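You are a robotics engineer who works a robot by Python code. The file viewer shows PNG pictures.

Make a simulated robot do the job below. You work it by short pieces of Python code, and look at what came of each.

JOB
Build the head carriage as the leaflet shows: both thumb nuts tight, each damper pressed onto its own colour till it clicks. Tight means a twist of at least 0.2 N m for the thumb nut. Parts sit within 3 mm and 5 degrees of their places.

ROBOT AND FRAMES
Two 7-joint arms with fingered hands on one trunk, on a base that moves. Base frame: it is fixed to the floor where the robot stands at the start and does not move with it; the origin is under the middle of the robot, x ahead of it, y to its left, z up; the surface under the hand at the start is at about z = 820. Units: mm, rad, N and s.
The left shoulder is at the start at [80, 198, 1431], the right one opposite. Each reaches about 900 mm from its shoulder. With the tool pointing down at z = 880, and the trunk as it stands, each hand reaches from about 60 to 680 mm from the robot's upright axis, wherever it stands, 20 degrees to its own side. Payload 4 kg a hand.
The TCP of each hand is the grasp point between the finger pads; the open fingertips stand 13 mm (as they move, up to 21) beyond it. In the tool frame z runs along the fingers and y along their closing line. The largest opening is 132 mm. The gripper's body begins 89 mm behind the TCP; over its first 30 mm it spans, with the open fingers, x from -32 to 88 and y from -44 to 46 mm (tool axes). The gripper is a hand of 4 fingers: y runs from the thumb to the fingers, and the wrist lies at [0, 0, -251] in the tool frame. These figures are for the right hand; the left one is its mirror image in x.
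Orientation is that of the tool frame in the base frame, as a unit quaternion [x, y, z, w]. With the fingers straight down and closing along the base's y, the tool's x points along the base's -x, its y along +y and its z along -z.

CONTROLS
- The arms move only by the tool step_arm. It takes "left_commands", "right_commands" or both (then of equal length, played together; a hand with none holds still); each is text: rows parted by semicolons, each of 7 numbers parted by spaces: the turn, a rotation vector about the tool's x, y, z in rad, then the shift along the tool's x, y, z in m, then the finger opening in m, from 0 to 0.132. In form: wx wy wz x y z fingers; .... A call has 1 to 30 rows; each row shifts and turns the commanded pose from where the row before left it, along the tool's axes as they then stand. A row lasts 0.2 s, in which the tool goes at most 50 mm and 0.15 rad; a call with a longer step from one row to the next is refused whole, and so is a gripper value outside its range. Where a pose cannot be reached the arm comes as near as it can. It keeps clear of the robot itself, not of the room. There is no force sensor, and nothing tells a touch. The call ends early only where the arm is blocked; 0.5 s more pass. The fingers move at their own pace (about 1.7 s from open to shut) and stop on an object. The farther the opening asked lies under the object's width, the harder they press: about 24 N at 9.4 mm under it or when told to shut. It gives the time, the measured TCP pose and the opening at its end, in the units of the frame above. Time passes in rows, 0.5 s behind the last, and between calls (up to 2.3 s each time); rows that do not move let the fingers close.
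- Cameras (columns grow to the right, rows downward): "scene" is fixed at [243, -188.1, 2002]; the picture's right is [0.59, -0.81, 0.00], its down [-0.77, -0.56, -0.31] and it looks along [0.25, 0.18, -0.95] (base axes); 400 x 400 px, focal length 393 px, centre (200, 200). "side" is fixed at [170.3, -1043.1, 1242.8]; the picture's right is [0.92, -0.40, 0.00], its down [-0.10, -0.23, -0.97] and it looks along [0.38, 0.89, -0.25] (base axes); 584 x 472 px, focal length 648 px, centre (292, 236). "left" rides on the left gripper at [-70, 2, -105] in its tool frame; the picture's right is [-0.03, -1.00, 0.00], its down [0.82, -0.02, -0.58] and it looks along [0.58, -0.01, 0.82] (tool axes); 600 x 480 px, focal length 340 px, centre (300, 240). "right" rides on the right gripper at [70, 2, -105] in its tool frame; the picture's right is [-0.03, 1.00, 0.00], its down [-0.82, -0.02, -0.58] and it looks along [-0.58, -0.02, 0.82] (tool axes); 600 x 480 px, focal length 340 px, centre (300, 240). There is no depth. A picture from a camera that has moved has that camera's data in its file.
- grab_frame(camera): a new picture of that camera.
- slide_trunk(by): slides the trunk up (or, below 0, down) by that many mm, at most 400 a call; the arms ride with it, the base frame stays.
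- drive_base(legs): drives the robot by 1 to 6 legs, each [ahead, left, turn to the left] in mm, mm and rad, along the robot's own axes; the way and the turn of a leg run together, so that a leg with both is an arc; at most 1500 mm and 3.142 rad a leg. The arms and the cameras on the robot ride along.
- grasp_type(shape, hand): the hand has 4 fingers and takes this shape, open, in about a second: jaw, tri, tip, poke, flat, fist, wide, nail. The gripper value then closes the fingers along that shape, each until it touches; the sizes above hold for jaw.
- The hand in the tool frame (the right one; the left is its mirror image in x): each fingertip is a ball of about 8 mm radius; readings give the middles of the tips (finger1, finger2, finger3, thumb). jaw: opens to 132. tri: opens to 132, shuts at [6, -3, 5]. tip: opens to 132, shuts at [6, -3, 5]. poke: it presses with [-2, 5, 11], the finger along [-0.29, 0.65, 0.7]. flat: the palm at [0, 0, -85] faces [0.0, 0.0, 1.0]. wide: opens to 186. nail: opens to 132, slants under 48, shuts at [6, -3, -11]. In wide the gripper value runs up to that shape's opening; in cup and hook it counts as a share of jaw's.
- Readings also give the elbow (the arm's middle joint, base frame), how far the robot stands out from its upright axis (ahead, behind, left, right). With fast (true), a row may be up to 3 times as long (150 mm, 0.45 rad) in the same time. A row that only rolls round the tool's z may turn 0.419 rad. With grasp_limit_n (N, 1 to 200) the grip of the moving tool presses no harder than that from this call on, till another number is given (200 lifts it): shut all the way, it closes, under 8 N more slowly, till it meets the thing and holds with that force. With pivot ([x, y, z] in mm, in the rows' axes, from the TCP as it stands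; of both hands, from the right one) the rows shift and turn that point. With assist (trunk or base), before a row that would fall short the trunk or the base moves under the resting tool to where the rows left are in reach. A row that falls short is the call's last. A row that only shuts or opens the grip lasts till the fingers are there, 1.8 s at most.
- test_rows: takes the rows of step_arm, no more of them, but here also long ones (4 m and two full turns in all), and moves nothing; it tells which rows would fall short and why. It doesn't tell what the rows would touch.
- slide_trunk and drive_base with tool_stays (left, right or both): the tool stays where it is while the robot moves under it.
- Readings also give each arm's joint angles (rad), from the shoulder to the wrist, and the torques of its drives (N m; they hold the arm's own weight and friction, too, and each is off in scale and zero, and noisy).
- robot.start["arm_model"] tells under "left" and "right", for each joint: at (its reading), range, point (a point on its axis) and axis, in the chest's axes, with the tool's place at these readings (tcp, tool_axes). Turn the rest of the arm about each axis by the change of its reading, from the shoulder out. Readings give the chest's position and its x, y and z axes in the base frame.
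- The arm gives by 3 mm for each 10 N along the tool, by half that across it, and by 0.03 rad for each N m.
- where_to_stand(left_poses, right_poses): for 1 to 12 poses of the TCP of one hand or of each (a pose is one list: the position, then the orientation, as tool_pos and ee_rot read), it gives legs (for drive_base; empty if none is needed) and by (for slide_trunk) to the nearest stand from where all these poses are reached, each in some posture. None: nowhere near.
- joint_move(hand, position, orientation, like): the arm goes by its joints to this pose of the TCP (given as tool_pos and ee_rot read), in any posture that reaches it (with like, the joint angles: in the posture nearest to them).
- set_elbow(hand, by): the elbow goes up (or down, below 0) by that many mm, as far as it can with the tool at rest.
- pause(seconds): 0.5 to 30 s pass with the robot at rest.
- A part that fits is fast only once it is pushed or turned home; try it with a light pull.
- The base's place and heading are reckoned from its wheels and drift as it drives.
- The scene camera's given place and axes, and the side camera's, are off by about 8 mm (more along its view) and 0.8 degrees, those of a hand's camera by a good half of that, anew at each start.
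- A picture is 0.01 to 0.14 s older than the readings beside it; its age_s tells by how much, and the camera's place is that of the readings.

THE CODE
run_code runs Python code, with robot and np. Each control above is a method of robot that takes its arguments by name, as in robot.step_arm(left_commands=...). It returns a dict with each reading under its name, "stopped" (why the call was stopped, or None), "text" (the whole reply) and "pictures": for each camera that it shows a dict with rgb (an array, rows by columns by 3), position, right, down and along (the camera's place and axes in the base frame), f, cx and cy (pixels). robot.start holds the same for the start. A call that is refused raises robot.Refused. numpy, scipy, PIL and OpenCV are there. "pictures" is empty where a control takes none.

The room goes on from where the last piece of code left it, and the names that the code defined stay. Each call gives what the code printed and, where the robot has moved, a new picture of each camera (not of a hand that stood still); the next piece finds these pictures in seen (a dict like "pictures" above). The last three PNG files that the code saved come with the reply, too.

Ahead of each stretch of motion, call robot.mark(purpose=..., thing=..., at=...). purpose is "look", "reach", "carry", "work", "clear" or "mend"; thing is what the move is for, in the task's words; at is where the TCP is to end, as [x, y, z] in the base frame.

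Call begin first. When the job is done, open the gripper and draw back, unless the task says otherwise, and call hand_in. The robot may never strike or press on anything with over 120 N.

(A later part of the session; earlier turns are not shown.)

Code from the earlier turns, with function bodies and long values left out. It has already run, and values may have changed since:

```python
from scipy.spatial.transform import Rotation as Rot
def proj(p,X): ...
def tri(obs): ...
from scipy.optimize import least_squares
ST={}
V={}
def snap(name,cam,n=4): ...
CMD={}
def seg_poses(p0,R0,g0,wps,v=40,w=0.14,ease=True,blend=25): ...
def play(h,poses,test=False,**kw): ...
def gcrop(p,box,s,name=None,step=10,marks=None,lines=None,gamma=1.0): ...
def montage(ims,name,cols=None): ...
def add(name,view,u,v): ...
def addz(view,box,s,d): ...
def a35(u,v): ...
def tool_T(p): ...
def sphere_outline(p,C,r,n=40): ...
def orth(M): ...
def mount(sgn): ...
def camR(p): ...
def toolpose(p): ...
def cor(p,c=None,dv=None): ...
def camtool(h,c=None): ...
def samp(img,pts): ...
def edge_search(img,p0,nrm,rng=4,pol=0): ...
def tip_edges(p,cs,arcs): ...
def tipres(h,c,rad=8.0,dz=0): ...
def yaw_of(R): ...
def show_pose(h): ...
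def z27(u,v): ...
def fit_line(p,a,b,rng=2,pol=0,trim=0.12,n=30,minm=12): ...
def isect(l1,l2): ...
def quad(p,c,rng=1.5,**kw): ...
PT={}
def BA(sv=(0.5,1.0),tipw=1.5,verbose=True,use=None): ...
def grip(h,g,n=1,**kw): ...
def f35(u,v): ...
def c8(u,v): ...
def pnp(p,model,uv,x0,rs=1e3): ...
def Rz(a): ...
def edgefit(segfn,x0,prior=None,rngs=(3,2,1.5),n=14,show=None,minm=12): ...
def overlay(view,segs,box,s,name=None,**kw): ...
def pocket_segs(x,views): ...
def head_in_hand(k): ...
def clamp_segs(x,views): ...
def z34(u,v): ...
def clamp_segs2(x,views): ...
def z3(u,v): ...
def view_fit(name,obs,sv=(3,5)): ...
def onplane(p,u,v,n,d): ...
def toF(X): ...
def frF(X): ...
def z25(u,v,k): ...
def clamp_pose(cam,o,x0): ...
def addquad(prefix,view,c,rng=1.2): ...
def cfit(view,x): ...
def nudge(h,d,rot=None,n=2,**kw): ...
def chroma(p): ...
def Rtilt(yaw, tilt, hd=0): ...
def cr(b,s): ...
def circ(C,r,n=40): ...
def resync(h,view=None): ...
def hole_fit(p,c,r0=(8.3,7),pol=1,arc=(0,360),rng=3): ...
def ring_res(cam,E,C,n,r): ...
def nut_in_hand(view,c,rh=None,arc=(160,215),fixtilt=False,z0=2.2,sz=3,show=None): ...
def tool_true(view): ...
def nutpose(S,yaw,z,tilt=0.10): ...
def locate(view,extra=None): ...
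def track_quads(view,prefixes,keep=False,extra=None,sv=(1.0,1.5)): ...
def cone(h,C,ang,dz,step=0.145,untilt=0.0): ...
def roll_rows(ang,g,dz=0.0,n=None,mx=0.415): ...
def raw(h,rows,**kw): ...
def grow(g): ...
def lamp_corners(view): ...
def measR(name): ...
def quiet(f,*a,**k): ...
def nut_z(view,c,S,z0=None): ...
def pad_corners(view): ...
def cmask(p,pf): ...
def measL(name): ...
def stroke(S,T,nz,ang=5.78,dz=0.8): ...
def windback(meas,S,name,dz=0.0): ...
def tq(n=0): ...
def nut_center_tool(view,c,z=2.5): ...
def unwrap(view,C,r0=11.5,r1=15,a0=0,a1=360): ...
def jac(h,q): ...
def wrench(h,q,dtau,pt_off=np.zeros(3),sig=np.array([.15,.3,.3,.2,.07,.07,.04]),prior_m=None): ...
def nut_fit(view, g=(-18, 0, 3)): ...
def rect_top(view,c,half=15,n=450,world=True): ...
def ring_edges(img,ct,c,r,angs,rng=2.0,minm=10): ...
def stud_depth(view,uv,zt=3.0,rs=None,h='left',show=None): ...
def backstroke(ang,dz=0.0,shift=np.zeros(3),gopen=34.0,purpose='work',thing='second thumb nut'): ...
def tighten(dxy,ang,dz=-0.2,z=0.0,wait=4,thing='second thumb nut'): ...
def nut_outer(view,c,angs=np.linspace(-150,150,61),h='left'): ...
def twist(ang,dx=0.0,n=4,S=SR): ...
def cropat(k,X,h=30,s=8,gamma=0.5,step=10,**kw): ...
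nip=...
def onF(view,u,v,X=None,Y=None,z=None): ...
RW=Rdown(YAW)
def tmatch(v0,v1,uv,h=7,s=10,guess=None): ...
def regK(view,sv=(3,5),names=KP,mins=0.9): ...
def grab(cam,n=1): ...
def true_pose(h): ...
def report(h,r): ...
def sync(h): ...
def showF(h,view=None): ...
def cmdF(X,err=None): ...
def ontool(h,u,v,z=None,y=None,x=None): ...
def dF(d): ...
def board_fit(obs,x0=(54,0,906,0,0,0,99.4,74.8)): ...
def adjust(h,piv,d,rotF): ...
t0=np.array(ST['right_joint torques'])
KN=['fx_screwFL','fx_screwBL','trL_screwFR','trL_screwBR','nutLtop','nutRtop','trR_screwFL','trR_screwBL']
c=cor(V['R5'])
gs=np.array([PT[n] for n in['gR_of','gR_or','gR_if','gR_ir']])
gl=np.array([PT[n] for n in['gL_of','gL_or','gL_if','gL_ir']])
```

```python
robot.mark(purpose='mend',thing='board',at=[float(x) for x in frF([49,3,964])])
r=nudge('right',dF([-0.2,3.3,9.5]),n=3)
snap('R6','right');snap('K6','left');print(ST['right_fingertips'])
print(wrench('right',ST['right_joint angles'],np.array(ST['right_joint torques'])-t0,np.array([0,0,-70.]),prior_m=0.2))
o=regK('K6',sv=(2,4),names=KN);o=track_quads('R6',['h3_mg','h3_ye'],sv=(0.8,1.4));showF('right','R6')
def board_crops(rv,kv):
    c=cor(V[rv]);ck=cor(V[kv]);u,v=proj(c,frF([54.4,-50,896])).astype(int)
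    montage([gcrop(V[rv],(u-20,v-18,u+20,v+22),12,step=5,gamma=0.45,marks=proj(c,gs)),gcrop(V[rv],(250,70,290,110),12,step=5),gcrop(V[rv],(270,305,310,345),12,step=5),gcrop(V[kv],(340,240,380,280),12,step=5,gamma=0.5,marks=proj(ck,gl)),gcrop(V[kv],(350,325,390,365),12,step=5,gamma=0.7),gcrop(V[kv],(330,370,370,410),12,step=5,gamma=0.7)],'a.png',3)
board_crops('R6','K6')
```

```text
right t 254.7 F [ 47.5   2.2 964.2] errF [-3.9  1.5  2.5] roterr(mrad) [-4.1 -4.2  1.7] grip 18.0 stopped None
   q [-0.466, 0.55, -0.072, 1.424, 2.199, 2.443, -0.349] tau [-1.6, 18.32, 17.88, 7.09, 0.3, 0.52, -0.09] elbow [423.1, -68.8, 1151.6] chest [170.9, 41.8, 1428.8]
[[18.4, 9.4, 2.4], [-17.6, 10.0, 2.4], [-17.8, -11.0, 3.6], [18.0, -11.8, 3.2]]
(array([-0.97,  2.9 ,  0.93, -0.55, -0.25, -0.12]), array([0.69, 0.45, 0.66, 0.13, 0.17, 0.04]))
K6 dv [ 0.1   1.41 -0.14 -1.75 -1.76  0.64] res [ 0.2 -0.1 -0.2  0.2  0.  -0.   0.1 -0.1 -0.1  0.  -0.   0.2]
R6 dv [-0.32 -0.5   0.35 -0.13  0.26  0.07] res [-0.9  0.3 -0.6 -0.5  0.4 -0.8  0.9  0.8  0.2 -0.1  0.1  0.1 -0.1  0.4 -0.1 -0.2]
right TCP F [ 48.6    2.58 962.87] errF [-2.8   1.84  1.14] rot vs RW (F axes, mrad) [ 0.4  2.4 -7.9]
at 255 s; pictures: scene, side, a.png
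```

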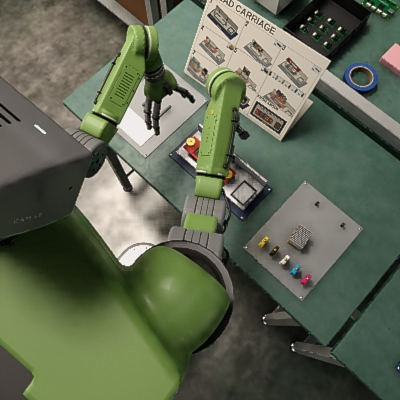

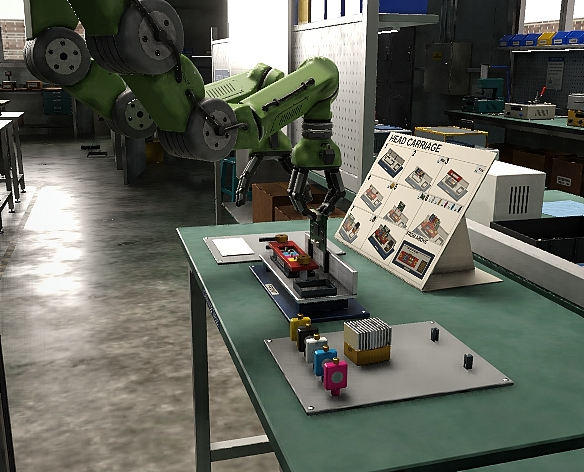

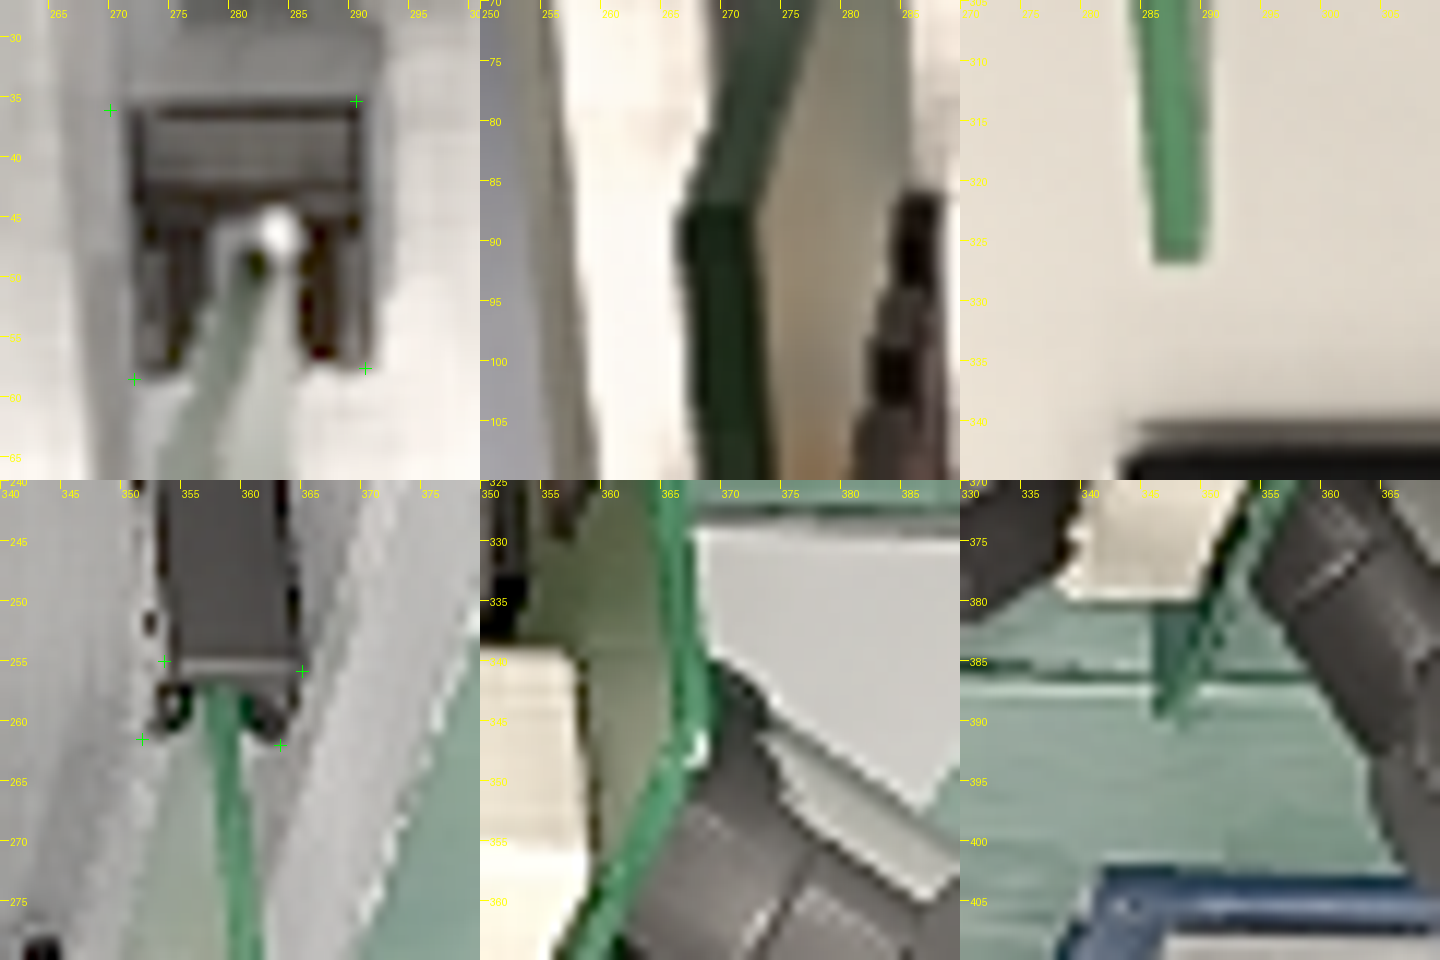

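```python
xb=board_fit([('K6','TL',(367.7,346.3)),('K6','TR',(347.2,390.0)),('R6','TR',(269.6,87.0)),('R6','TL',(288.1,327.0)),('R6','BR',(282.0,47.5))],x0=(54,0,893,0,0,0,100,74.6))
```

```text
board [ 54.2    0.23 893.3  -27.58   2.15  -2.24  99.06  74.63] res [-0.1  0.  -0.2 -0.3 -0.1  0.  -0.   0.2 -0.  -0.2 -0.3 -0.1]
{'BL': array([ 54.31,  49.74, 891.94]), 'BR': array([ 54.09, -49.28, 894.67]), 'TL': array([ 54.47,  51.8 , 966.54]), 'TR': array([ 54.25, -47.22, 969.27])}
at 255 s; pictures: none, as the robot has not moved
```

```python
robot.mark(purpose='carry',thing='board',at=[float(x) for x in frF([48.5,0,926.5])])
p,R,g=CMD['right']
p1,R1=adjust('right',dF([5.6,-2,-70.5]),[0.2,-0.3,0],[25,-2,2])
ps=[((p+p1)/2+[0,0,-0.5],Rot.from_rotvec(0.5*Rot.from_matrix(R1@R.T).as_rotvec()).as_matrix()@R,0.0)]+[(p1+[0,0,-z],R1,0.0) for z in(2,5,9,12)]
r=play('right',ps)
snap('R7','right');snap('K7','left');print(ST['right_fingertips'])
print(wrench('right',ST['right_joint angles'],np.array(ST['right_joint torques'])-t0,np.array([0,0,-70.]),prior_m=0.2))
showF('right')
gcrop(V['R7'],(235,20,335,160),7,'a.png',gamma=0.6)
gcrop(V['K7'],(290,200,420,380),6,'b.png',gamma=0.7)
```

```text
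right t 256.1 F [ 47.5   0.5 950.7] errF [-4.   1.8  1. ] roterr(mrad) [ 1.3  3.1 -0.3] grip 18.0 stopped None
   q [-0.45, 0.534, -0.086, 1.426, 2.276, 2.375, -0.305] tau [-1.77, 16.65, 16.26, 6.65, 0.68, 0.57, -0.22] elbow [419.2, -72.8, 1146.4] chest [171.0, 41.7, 1428.7]
[[18.4, 9.4, 2.4], [-17.6, 10.0, 2.4], [-17.8, -11.0, 3.6], [18.0, -11.8, 3.2]]
(array([-1.17,  3.1 , -2.28, -0.27, -0.29,  0.  ]), array([0.67, 0.44, 0.63, 0.12, 0.17, 0.04]))
right TCP F [ 48.4    1.31 949.58] errF [-3.06  2.64 -0.16] rot vs RW (F axes, mrad) [26.6  7.7 -9.7]
at 256 s; pictures: scene, right, side, a.png, b.png
```

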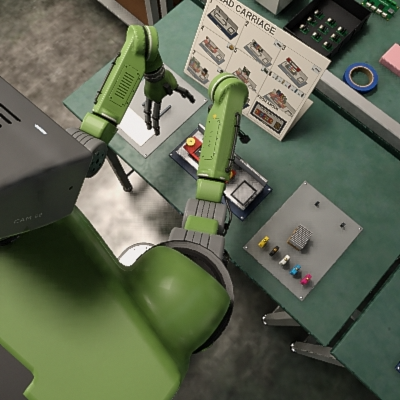

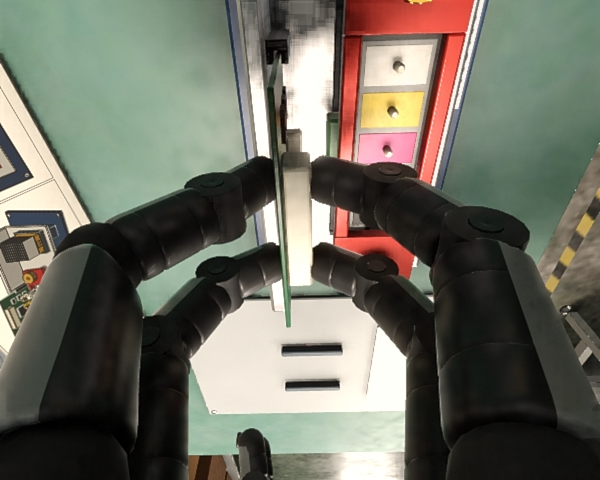

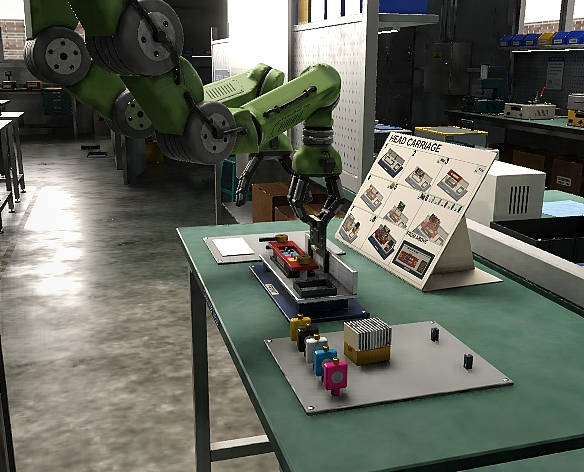

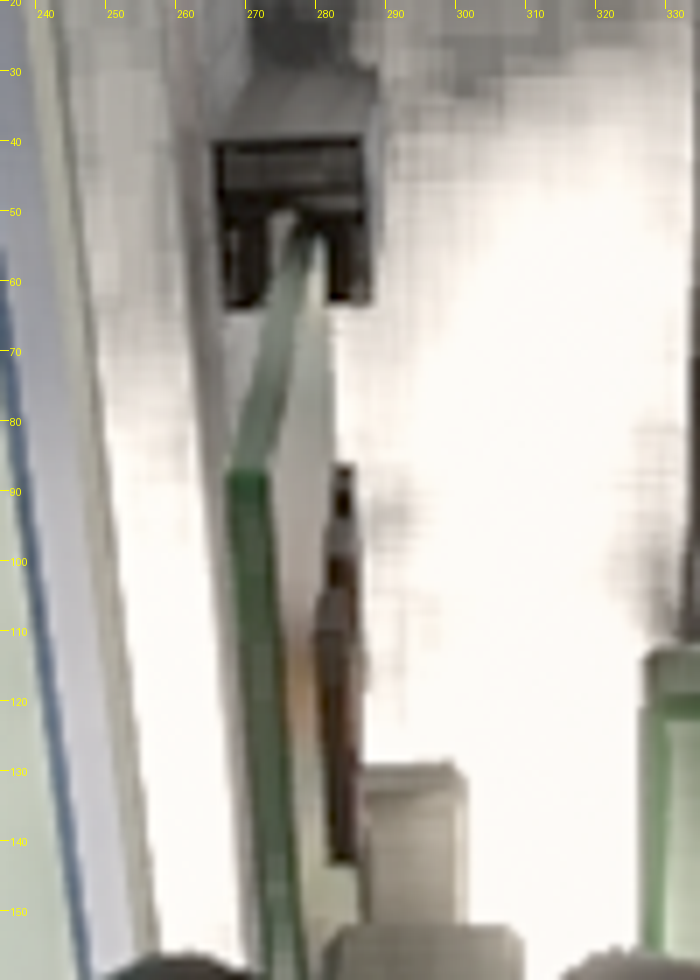

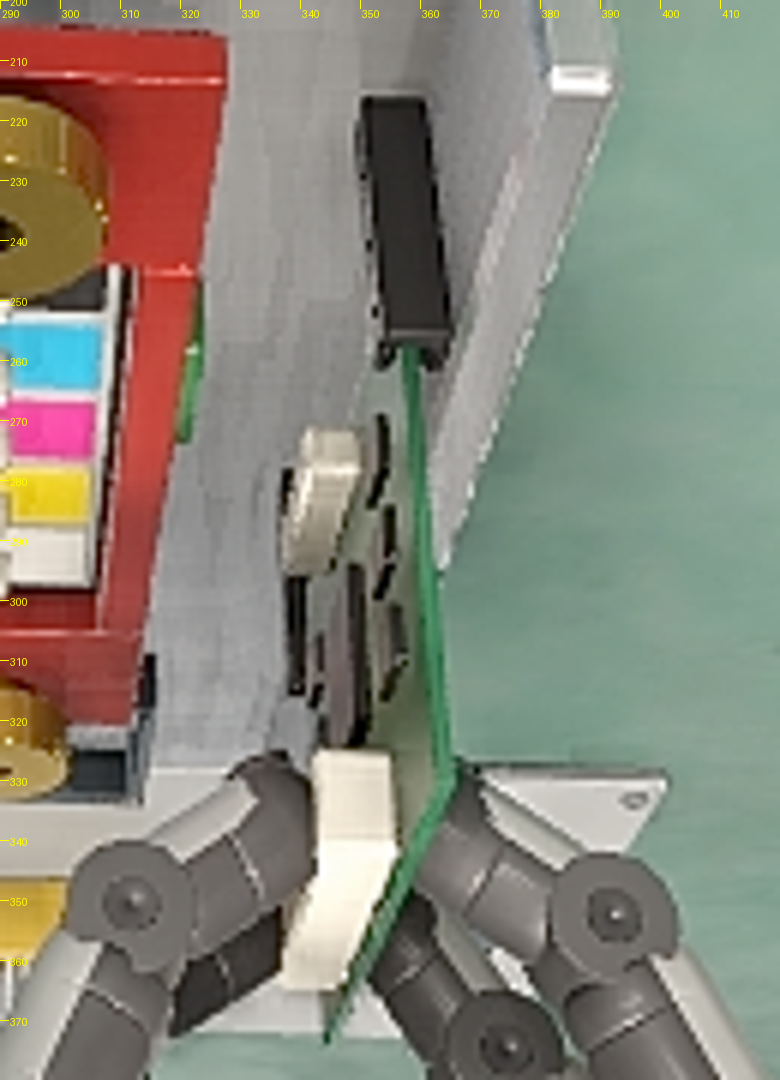

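```python
print(onF('K0',350.3,215.0,Y=54.1),onF('K0',360.8,215.3,Y=54.1),onF('SD_b',324.8,272.8,Y=-54))
p,R,g=CMD['right']
ps=[(p+dF([0.8,-1.1,0])*min(1,z/10)+[0,0,-z],R,0.0) for z in(3,9,15,20,24,27)]
r=play('right',ps)
snap('R8','right');snap('K8','left');print(ST['right_fingertips'])
print(wrench('right',ST['right_joint angles'],np.array(ST['right_joint torques'])-t0,np.array([0,0,-70.]),prior_m=0.2))
showF('right')
gcrop(V['K8'],(290,200,420,380),6,'b.png',gamma=0.7)
```

```text
[ 50.23  54.1  856.66] [ 59.03  54.1  856.61] [ 51.01 -54.   858.66]
right t 257.5 F [ 48.3  -0.7 928. ] errF [-3.9  1.7  5.3] roterr(mrad) [ 1.3  3.1 -0.3] grip 18.0 stopped None
   q [-0.447, 0.541, -0.117, 1.375, 2.367, 2.241, -0.222] tau [-0.17, 14.83, 12.89, 4.5, 0.11, 0.09, -0.15] elbow [417.8, -75.8, 1146.3] chest [170.3, 41.9, 1427.3]
[[18.4, 9.4, 2.4], [-17.6, 10.0, 2.4], [-17.8, -11.0, 3.6], [18.4, -11.0, 2.9]]
(array([ 1.33,  1.16, -9.12, -0.06,  0.08, -0.07]), array([0.64, 0.42, 0.61, 0.12, 0.17, 0.04]))
right TCP F [ 49.66   0.34 926.96] errF [-2.6   2.77  4.21] rot vs RW (F axes, mrad) [30.4  7.5 -9.2]
at 258 s; pictures: scene, right, side, b.png
```

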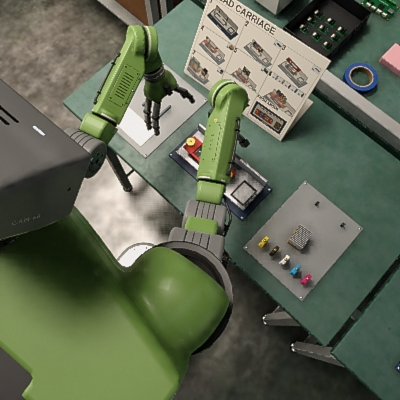

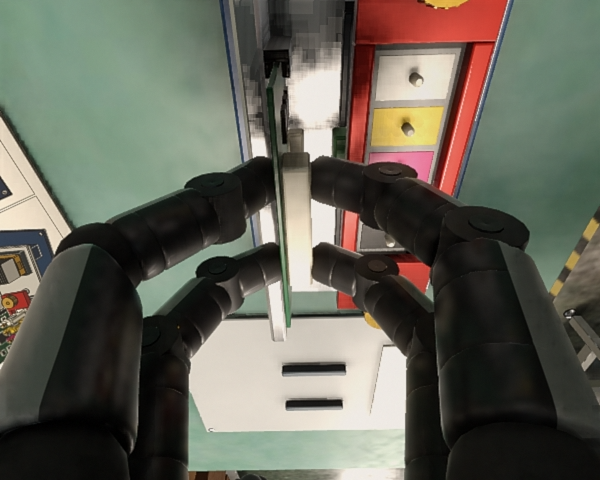

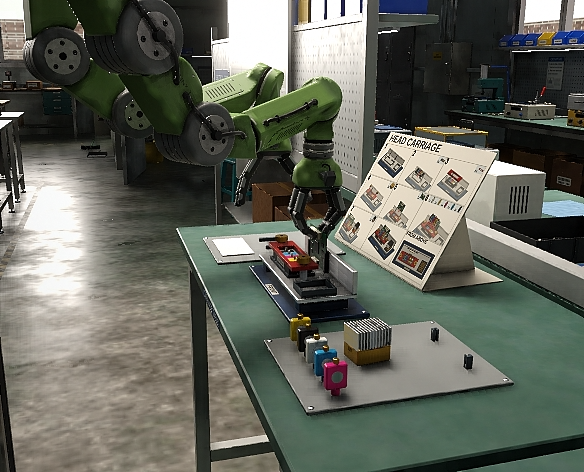

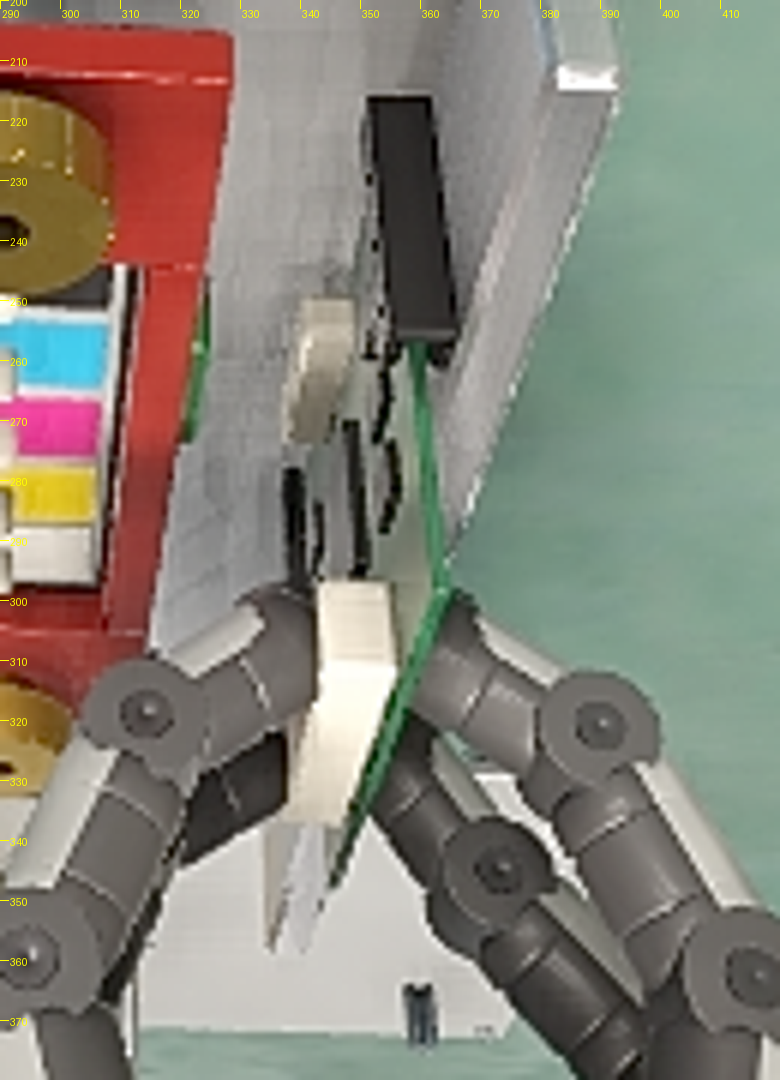

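```python
o=regK('K8',sv=(2,4),names=KN)
print(onF('K8',363.5,298.5,Y=50).round(1),onF('K8',345.5,348,Y=-50).round(1))
DP={k:toF(PT['nip_'+k]) for k in('ye','bk','wh','cy','mg')}
errR=np.array([-2.5,1.5,0.8])
Rc=Rot.from_rotvec(dF([-0.002,0.001,0.0])).as_matrix()@RW
p,R,g=CMD['right']
tg=cmdF([DP['mg'][0],DP['mg'][1]-18,869.5])
ps=[(p+[0,0,3],R,0.0),(p+[0,0,3],R,30.0)]
robot.mark(purpose='clear',thing='board',at=[float(x) for x in frF([49,0,958])])
ps2=seg_poses(p+[0,0,3],R,30.0,[(p+[0,0,40],R,32.0,18),(p+dF([-25,-110,40]),Rc,42.0,40),(tg+[0,0,45]+dF([5,20,0]),Rc,44.0,40),(tg+[0,0,25],Rc,44.0,16),(tg,Rc,44.0,10)],40,0.14)
for q in ps2: print(toF(q[0]).round(1))
play('right',ps+ps2,test=True)
```

```text
K8 dv [-1.35 -0.34 -0.64 -0.84  0.85  0.54] res [ 0.1  0.2 -0.1  0.2  0.1 -0.1  0.  -0.2 -0.1 -0. ]
[ 54.3  50.  931.4] [ 54.7 -50.  931.3]
[ 52.3  -2.4 931.6]
[ 52.3  -2.4 947.5]
[ 49.7 -13.8 959.7]
[ 42.6 -45.1 962.7]
[ 34.  -82.9 962.7]
[  24.9 -120.4  960.8]
[  15.1 -157.6  956.1]
[   5.2 -194.7  950.7]
[  -4.8 -231.7  945.3]
[ -14.8 -268.8  939.8]
[ -24.7 -305.9  934.4]
[ -34.7 -342.9  929. ]
[ -44.6 -380.   923.6]
[ -54.6 -417.   918.1]
[ -62.2 -445.4  910.9]
[ -65.9 -459.9  901. ]
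[ -67.5 -466.3  890.6]
[ -67.7 -467.4  880.8]
[ -67.7 -467.4  871.9]
[ -67.7 -467.4  868.7]
every row is in reach
right fingertips at the last pose, as now bent (base frame): [[507.0, -401.0, 868.0], [511.0, -366.0, 868.0], [532.0, -368.0, 867.0], [528.0, -404.0, 867.0]]
22 rows
at 258 s; pictures: scene, side
```

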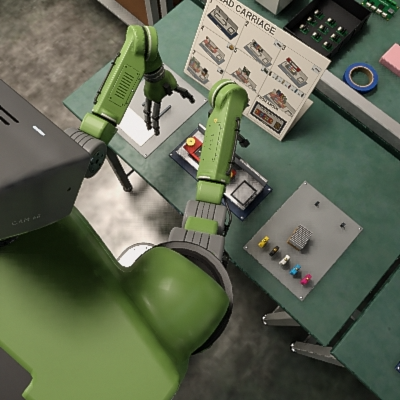

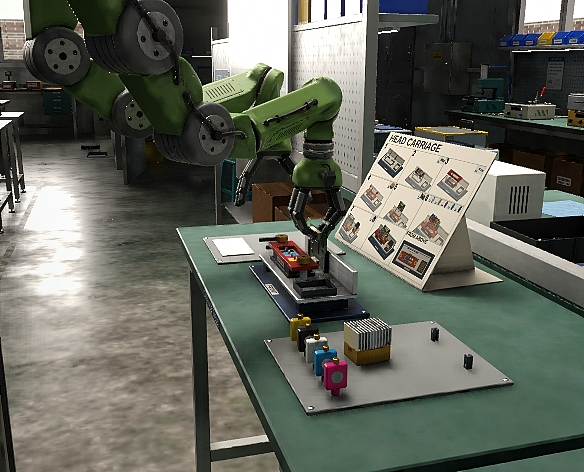

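```python
r=play('right',ps+ps2[:1])
robot.mark(purpose='reach',thing='magenta damper',at=[float(x) for x in frF([DP['mg'][0],DP['mg'][1]-18,869.5])])
r=play('right',ps2[1:])
snap('R9','right');showF('right');snap('K9','left');snap('SD_g','side');print(ST['right_fingertips'])
gcrop(V['R9'],(150,100,450,400),4,'a.png',step=20)
gcrop(V['K9'],(220,190,420,410),5,'b.png',gamma=0.8)
```

```text
right t 260.0 F [ 48.   -0.6 931.3] errF [-4.3  1.8 -0.3] roterr(mrad) [ 0.2  7.4 -0.3] grip 29.4 stopped None
   q [-0.445, 0.538, -0.106, 1.386, 2.346, 2.274, -0.244] tau [-0.9, 17.83, 16.21, 6.19, 0.17, 0.17, -0.16] elbow [418.1, -78.6, 1149.1] chest [170.3, 43.6, 1427.2]
right t 264.9 F [ -71.  -465.4  871. ] errF [-3.2  1.9  2.3] roterr(mrad) [-1.1 -3.9 -0.8] grip 43.6 stopped None
   q [0.696, 0.002, 0.061, 1.719, 2.349, 2.222, -1.368] tau [-1.0, 9.81, 12.77, 6.11, 0.22, 0.06, -0.18] elbow [280.4, -187.3, 1094.1] chest [170.3, 40.6, 1427.6]
right TCP F [ -70.41 -465.98  870.3 ] errF [-2.67  1.38  1.6 ] rot vs RW (F axes, mrad) [-1.4  0.1  0. ]
[[18.3, 30.2, 4.8], [-17.8, 29.1, 4.9], [-17.6, -30.5, 4.8], [18.0, -30.2, 4.5]]
at 265 s; pictures: scene, right, side, a.png, b.png
```

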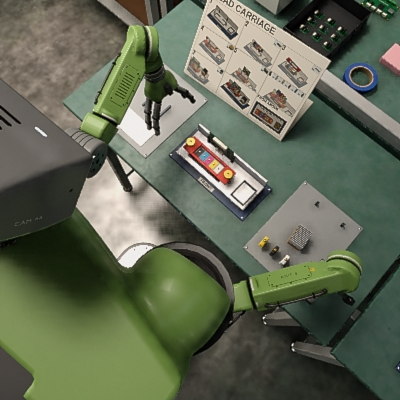

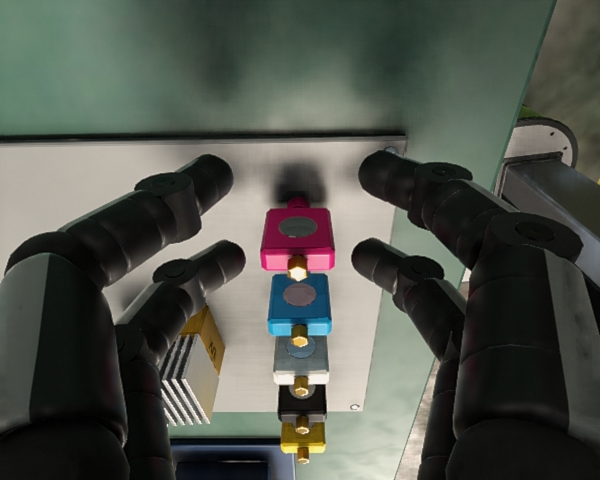

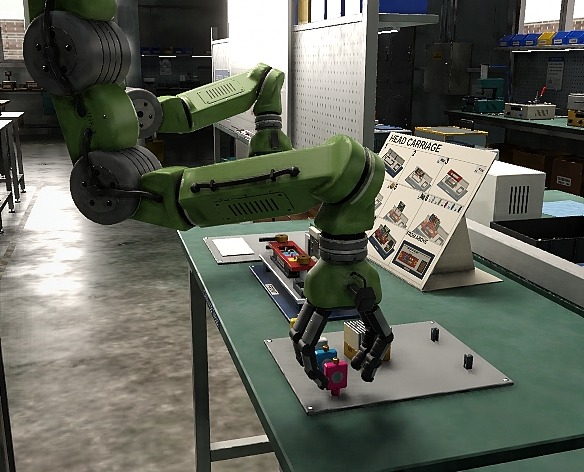

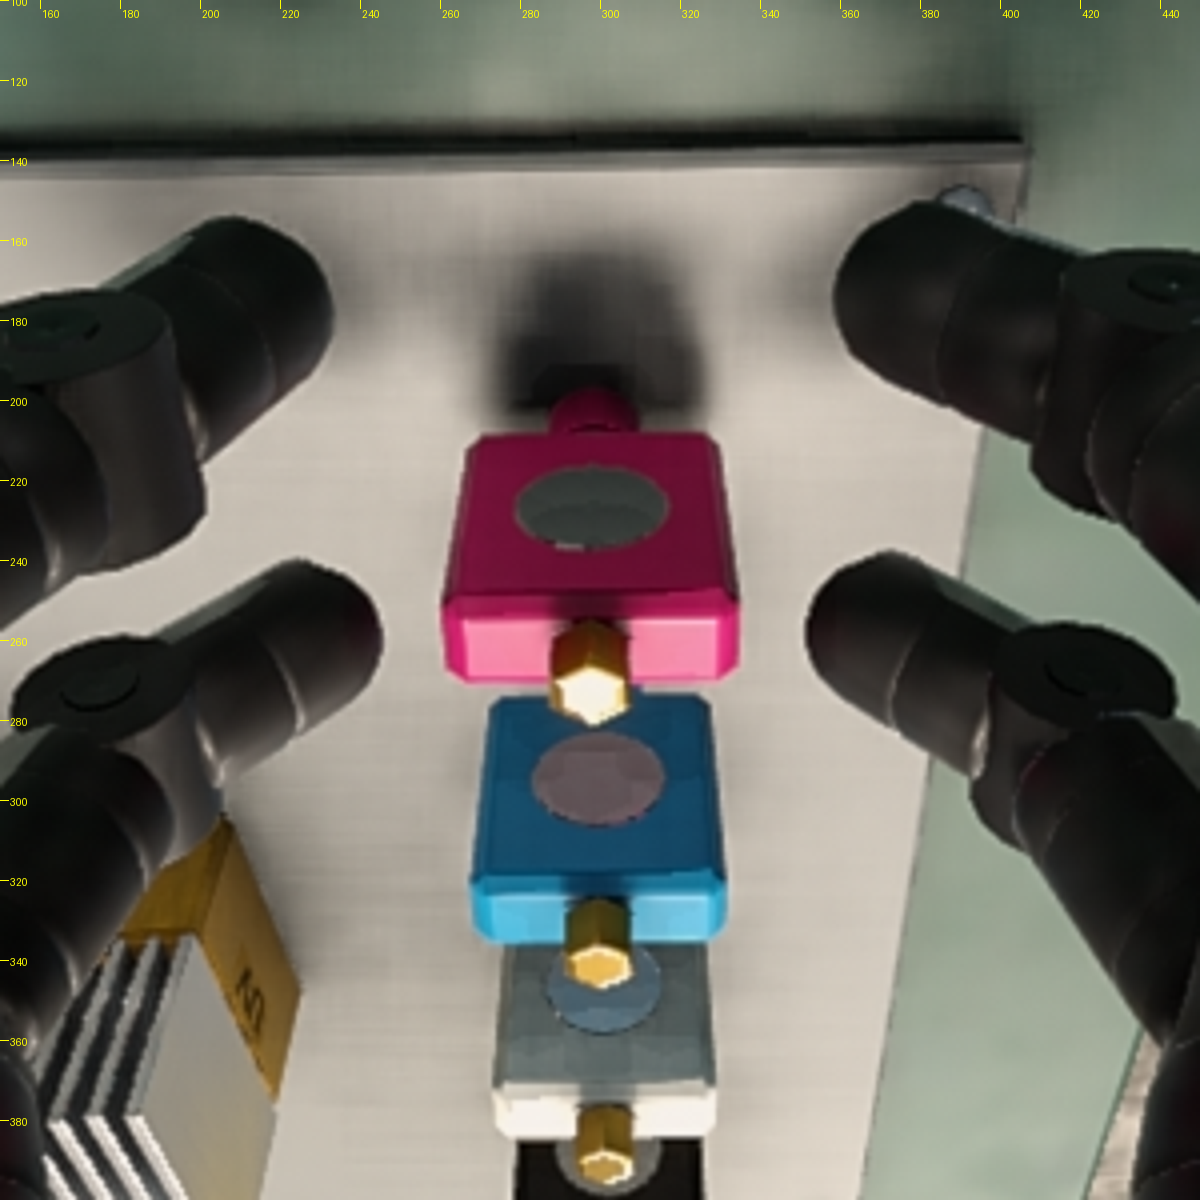

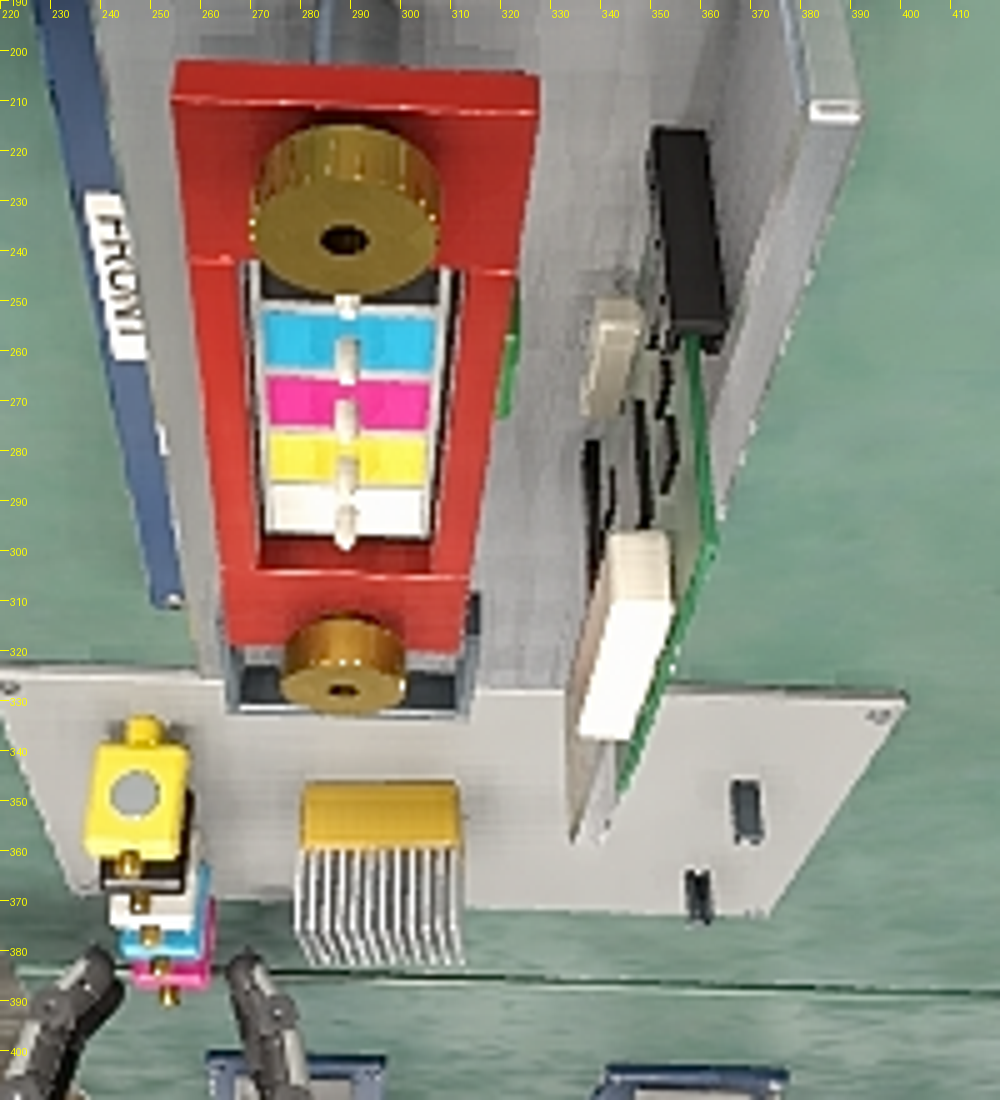

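```python
gcrop(V['R9'],(252,188,342,288),12,'a.png',step=5,gamma=0.7)
gcrop(V['R9'],(262,268,338,352),12,'b.png',step=5,gamma=0.7)
gcrop(V['R9'],(262,345,372,470),9,'c.png',step=5,gamma=0.7)
```

```text
at 265 s; pictures: a.png, b.png, c.png
```

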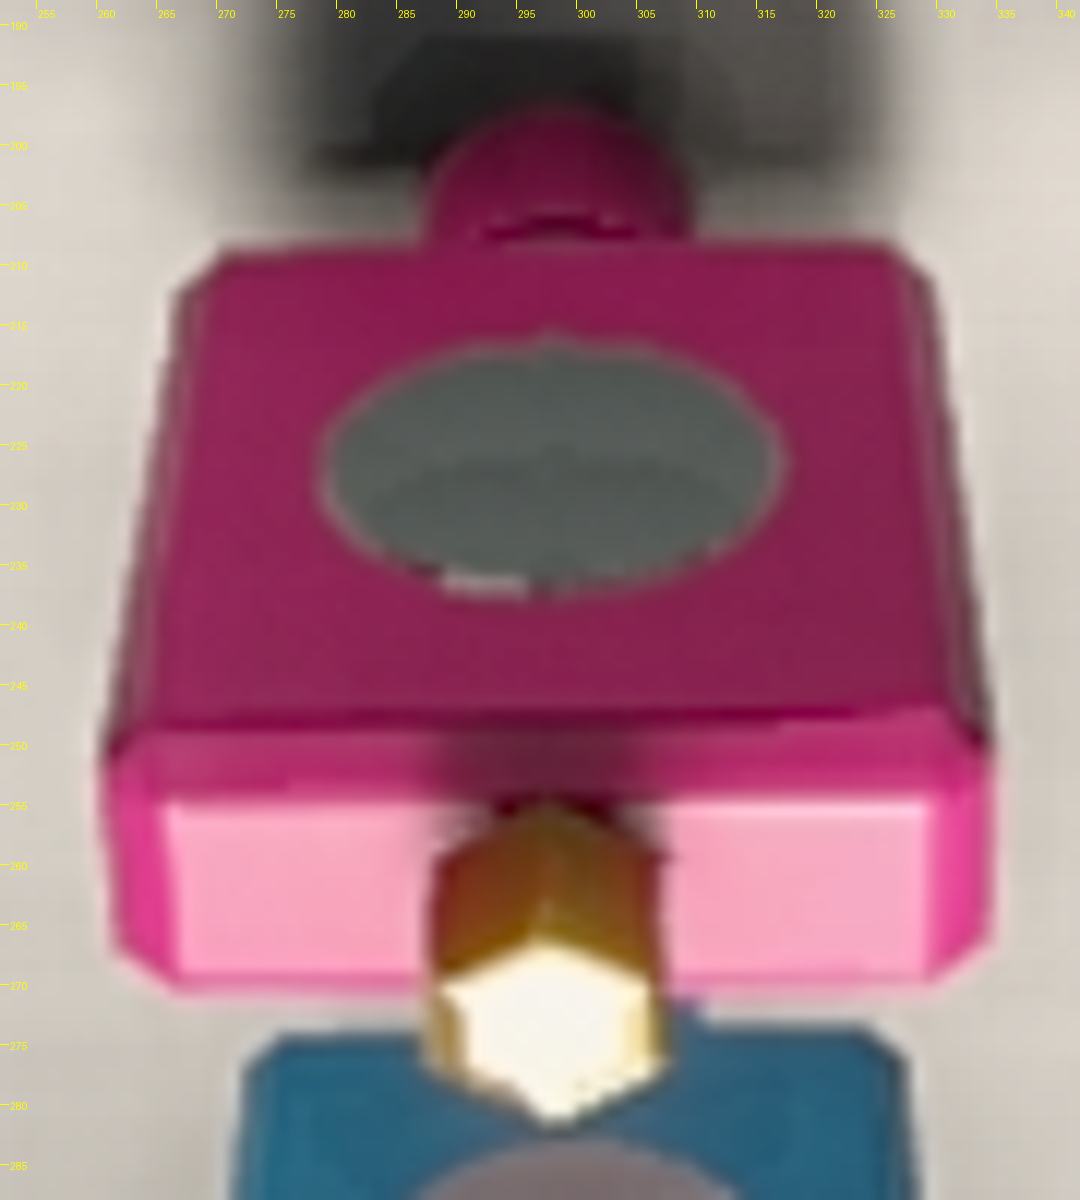

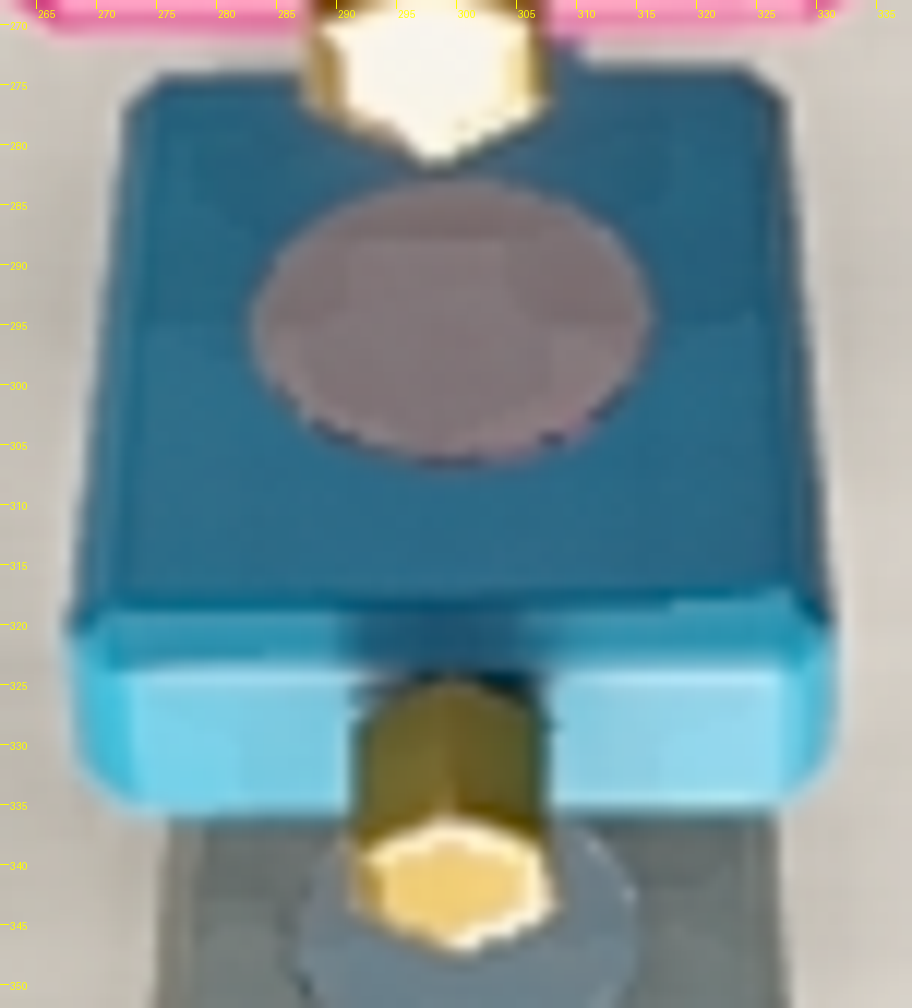

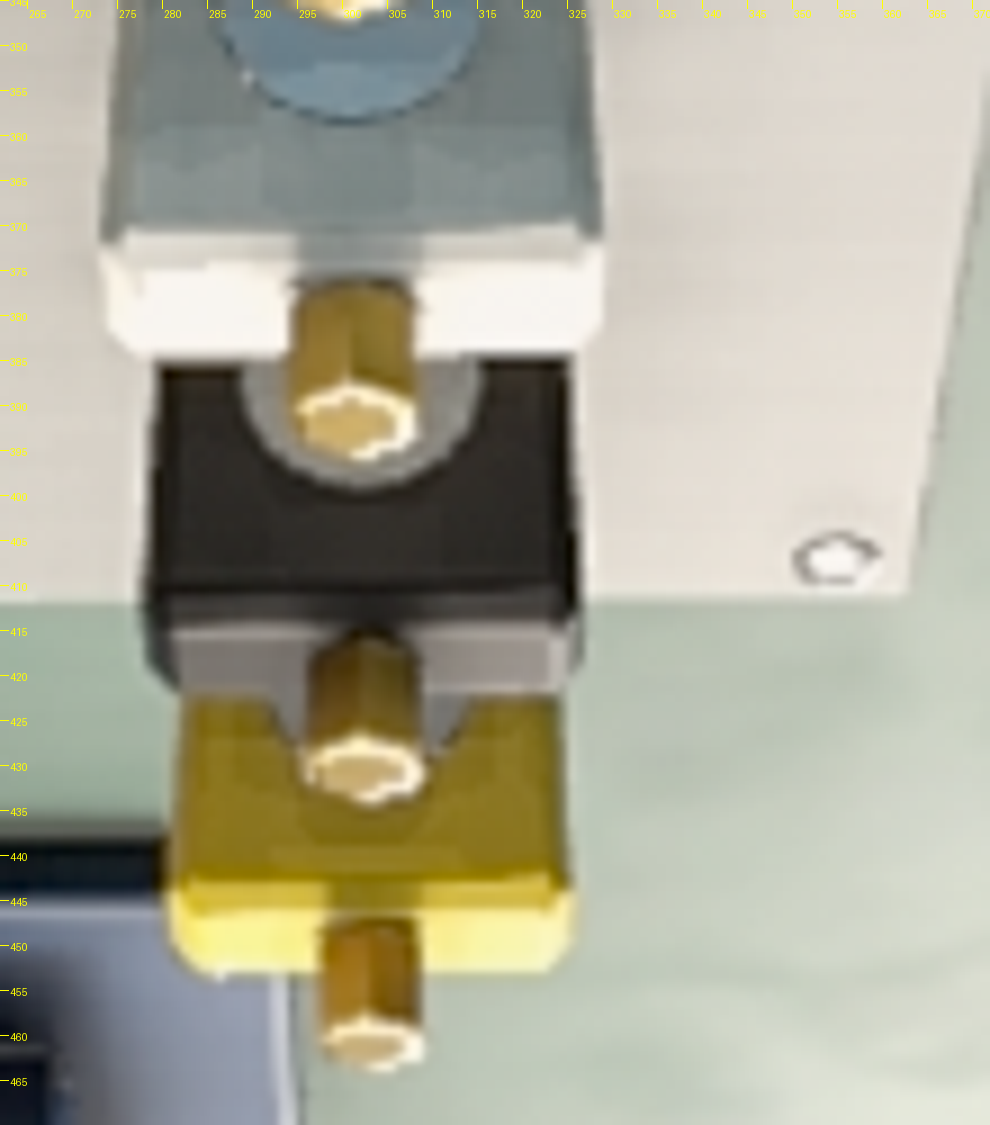

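```python
def dpts(m):
    w,t,c,hb,ht,hn,hd,rd,rs=m
    return dict(fbL=(w-c,-t,hb+c),fbR=(c-w,-t,hb+c),ftL=(w-c,-t,ht-c),ftR=(c-w,-t,ht-c),tnL=(w-c,c-t,ht),tnR=(c-w,c-t,ht),tfL=(w-c,t-c,ht),tfR=(c-w,t-c,ht),
      snL=(w,c-t,ht-c),snR=(-w,c-t,ht-c),sfL=(w,t-c,ht-c),sfR=(-w,t-c,ht-c),sbL=(w,c-t,hb+c),sbR=(-w,c-t,hb+c),nip=(0,0,hn),dL=(rd,-t-0.4,hd),dR=(-rd,-t-0.4,hd),dB=(0,-t-0.4,hd-rd),dC=(0,-t-0.4,hd),dC2=(0,t+0.4,hd),sock=(0,-rs,0),sock2=(0,rs,0))
DO={('mg','R9'):dict(fbL=(270.3,208.7),fbR=(326.3,207.9),ftL=(264.3,248.6),ftR=(330.7,246.7),tnL=(265.5,254.8),tnR=(329.3,254.2),tfL=(266.8,270.7),tfR=(329.5,270.0),snL=(260.3,251.2),snR=(334.7,250.0),sfL=(261.7,266.8),sfR=(334.5,265.8),sbL=(266.5,212.3),sbR=(329.8,211.5),nip=(297.4,273.7),dL=(278.5,227),dR=(317.5,226.3),dB=(298,216.2),sock=(298.3,196.5)),
('cy','R9'):dict(fbL=(275.5,274.3),fbR=(324.3,273.4),ftL=(271.5,318.8),ftR=(328,317.2),tnL=(272.7,323.8),tnR=(327.2,323.5),tfL=(273.3,335.6),tfR=(327,335),nip=(299.8,341.5),dL=(282.8,295.5),dR=(316.3,294.3),dB=(299.7,282.8)),
('wh','R9'):dict(nip=(301.5,391.8),ftL=(275.8,370.3),ftR=(326,369.6),tfL=(277.5,384.5),tfR=(325.5,384)),
('bk','R9'):dict(nip=(302.6,430.5),ftL=(280,411),ftR=(324,410.4)),
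('ye','R9'):dict(nip=(303.4,460.8),ftL=(282.5,442.7),ftR=(323.5,442),tfL=(284,453),tfR=(323,452.6)),
('mg','SD_b'):dict(dC=(337.1,377.2),nip=(335.8,358.7),sock=(336.2,395.8)),('ye','K0'):dict(dC2=(246.7,348.4),sock2=(248.6,332.5),nip=(245.2,364.2))}
for k in('ye','bk','wh','cy'): DO[(k,'SD_b')]=dict(nip=nip[k][0])
cols=['ye','bk','wh','cy','mg']
def f(x):
    P=dpts(x[:9]);res=[]
    for (k,v),o in DO.items():
        i=cols.index(k);X,Y,a=x[16+3*i:19+3*i];cam=cor(V[v],dv=x[10:16]) if v=='R9' else cor(V[v])
        for n,uv in o.items(): res.append((proj(cam,frF(np.array([X,Y,x[9]])+Rz(a)@np.array(P[n])))-uv)/0.5)
    res.append((proj(cor(V['R9'],dv=x[10:16]),PT['trR_screwFL'])-(354.7,407.6))/0.7)
    return np.r_[np.concatenate(res),x[10:13]/0.8,x[13:16]/1.5,x[18::3]/0.05]
x0=np.r_[15,6.5,2,10,45,51,27,8,5.5,825.5,np.zeros(6),np.concatenate([[DP[k][0],DP[k][1],0] for k in cols])]
s=least_squares(f,x0,loss='soft_l1');x=s.x;DM=x[:9].copy();ZT=x[9]
print('w,t,c,hb,ht,hn,hd,rd,rs',DM.round(2),'z0',ZT,'dv',x[10:16].round(2));print(x[16:].reshape(5,3).round(3));print(np.abs(s.fun).max(),np.sqrt((s.fun**2).mean()))
V['R9']['dv']=x[10:16].copy();DT={k:x[16+3*i:19+3*i].copy() for i,k in enumerate(cols)};showF('right','R9')
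```

```text
w,t,c,hb,ht,hn,hd,rd,rs [14.82  5.93  1.93  8.95 43.53 50.28 27.08  8.33  6.36] z0 826.2861557601532 dv [-0.68  0.15  0.47  0.09  0.14  0.52]
[[ -70.32 -289.62    0.01]
 [ -70.4  -329.29    0.01]
 [ -70.6  -369.54    0.  ]
 [ -70.77 -409.52    0.  ]
 [ -70.86 -449.54   -0.  ]]
2.7346344754093934 0.7252847935586563
right TCP F [ -71.16 -465.9   870.78] errF [-3.42  1.45  2.08] rot vs RW (F axes, mrad) [-1.3  0.3  0.5]
at 265 s; pictures: none, as the robot has not moved
```

```python
p,R,g=CMD['right']
p1=p+dF([-0.2,-1.4,-1.8])
r=play('right',[(p1,R,38.0),(p1,R,34.0),(p1,R,0.0),(p1,R,0.0)])
snap('R10','right');showF('right');print(ST['right_fingertips'])
gcrop(V['R10'],(200,130,400,330),6,'a.png',step=10,gamma=0.8)
```

```text
right t 270.8 F [ -71.4 -467.   866. ] errF [-3.4  1.8 -0.9] roterr(mrad) [ 0.4 -2.6 -0.8] grip 6.7 stopped None
   q [0.7, 0.005, 0.056, 1.712, 2.358, 2.21, -1.365] tau [-0.11, 9.24, 13.67, 7.43, 0.09, 0.24, -0.13] elbow [282.7, -191.8, 1093.0] chest [170.4, 40.6, 1427.5]
right TCP F [ -71.06 -466.3   867.13] errF [-3.13  2.46  0.23] rot vs RW (F axes, mrad) [-2.4 -1.3 -1.1]
[[17.8, 4.9, 4.8], [-18.5, 21.1, 4.0], [-17.7, -19.1, 4.3], [17.6, -4.3, 4.2]]
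at 271 s; pictures: scene, right, side, a.png
```

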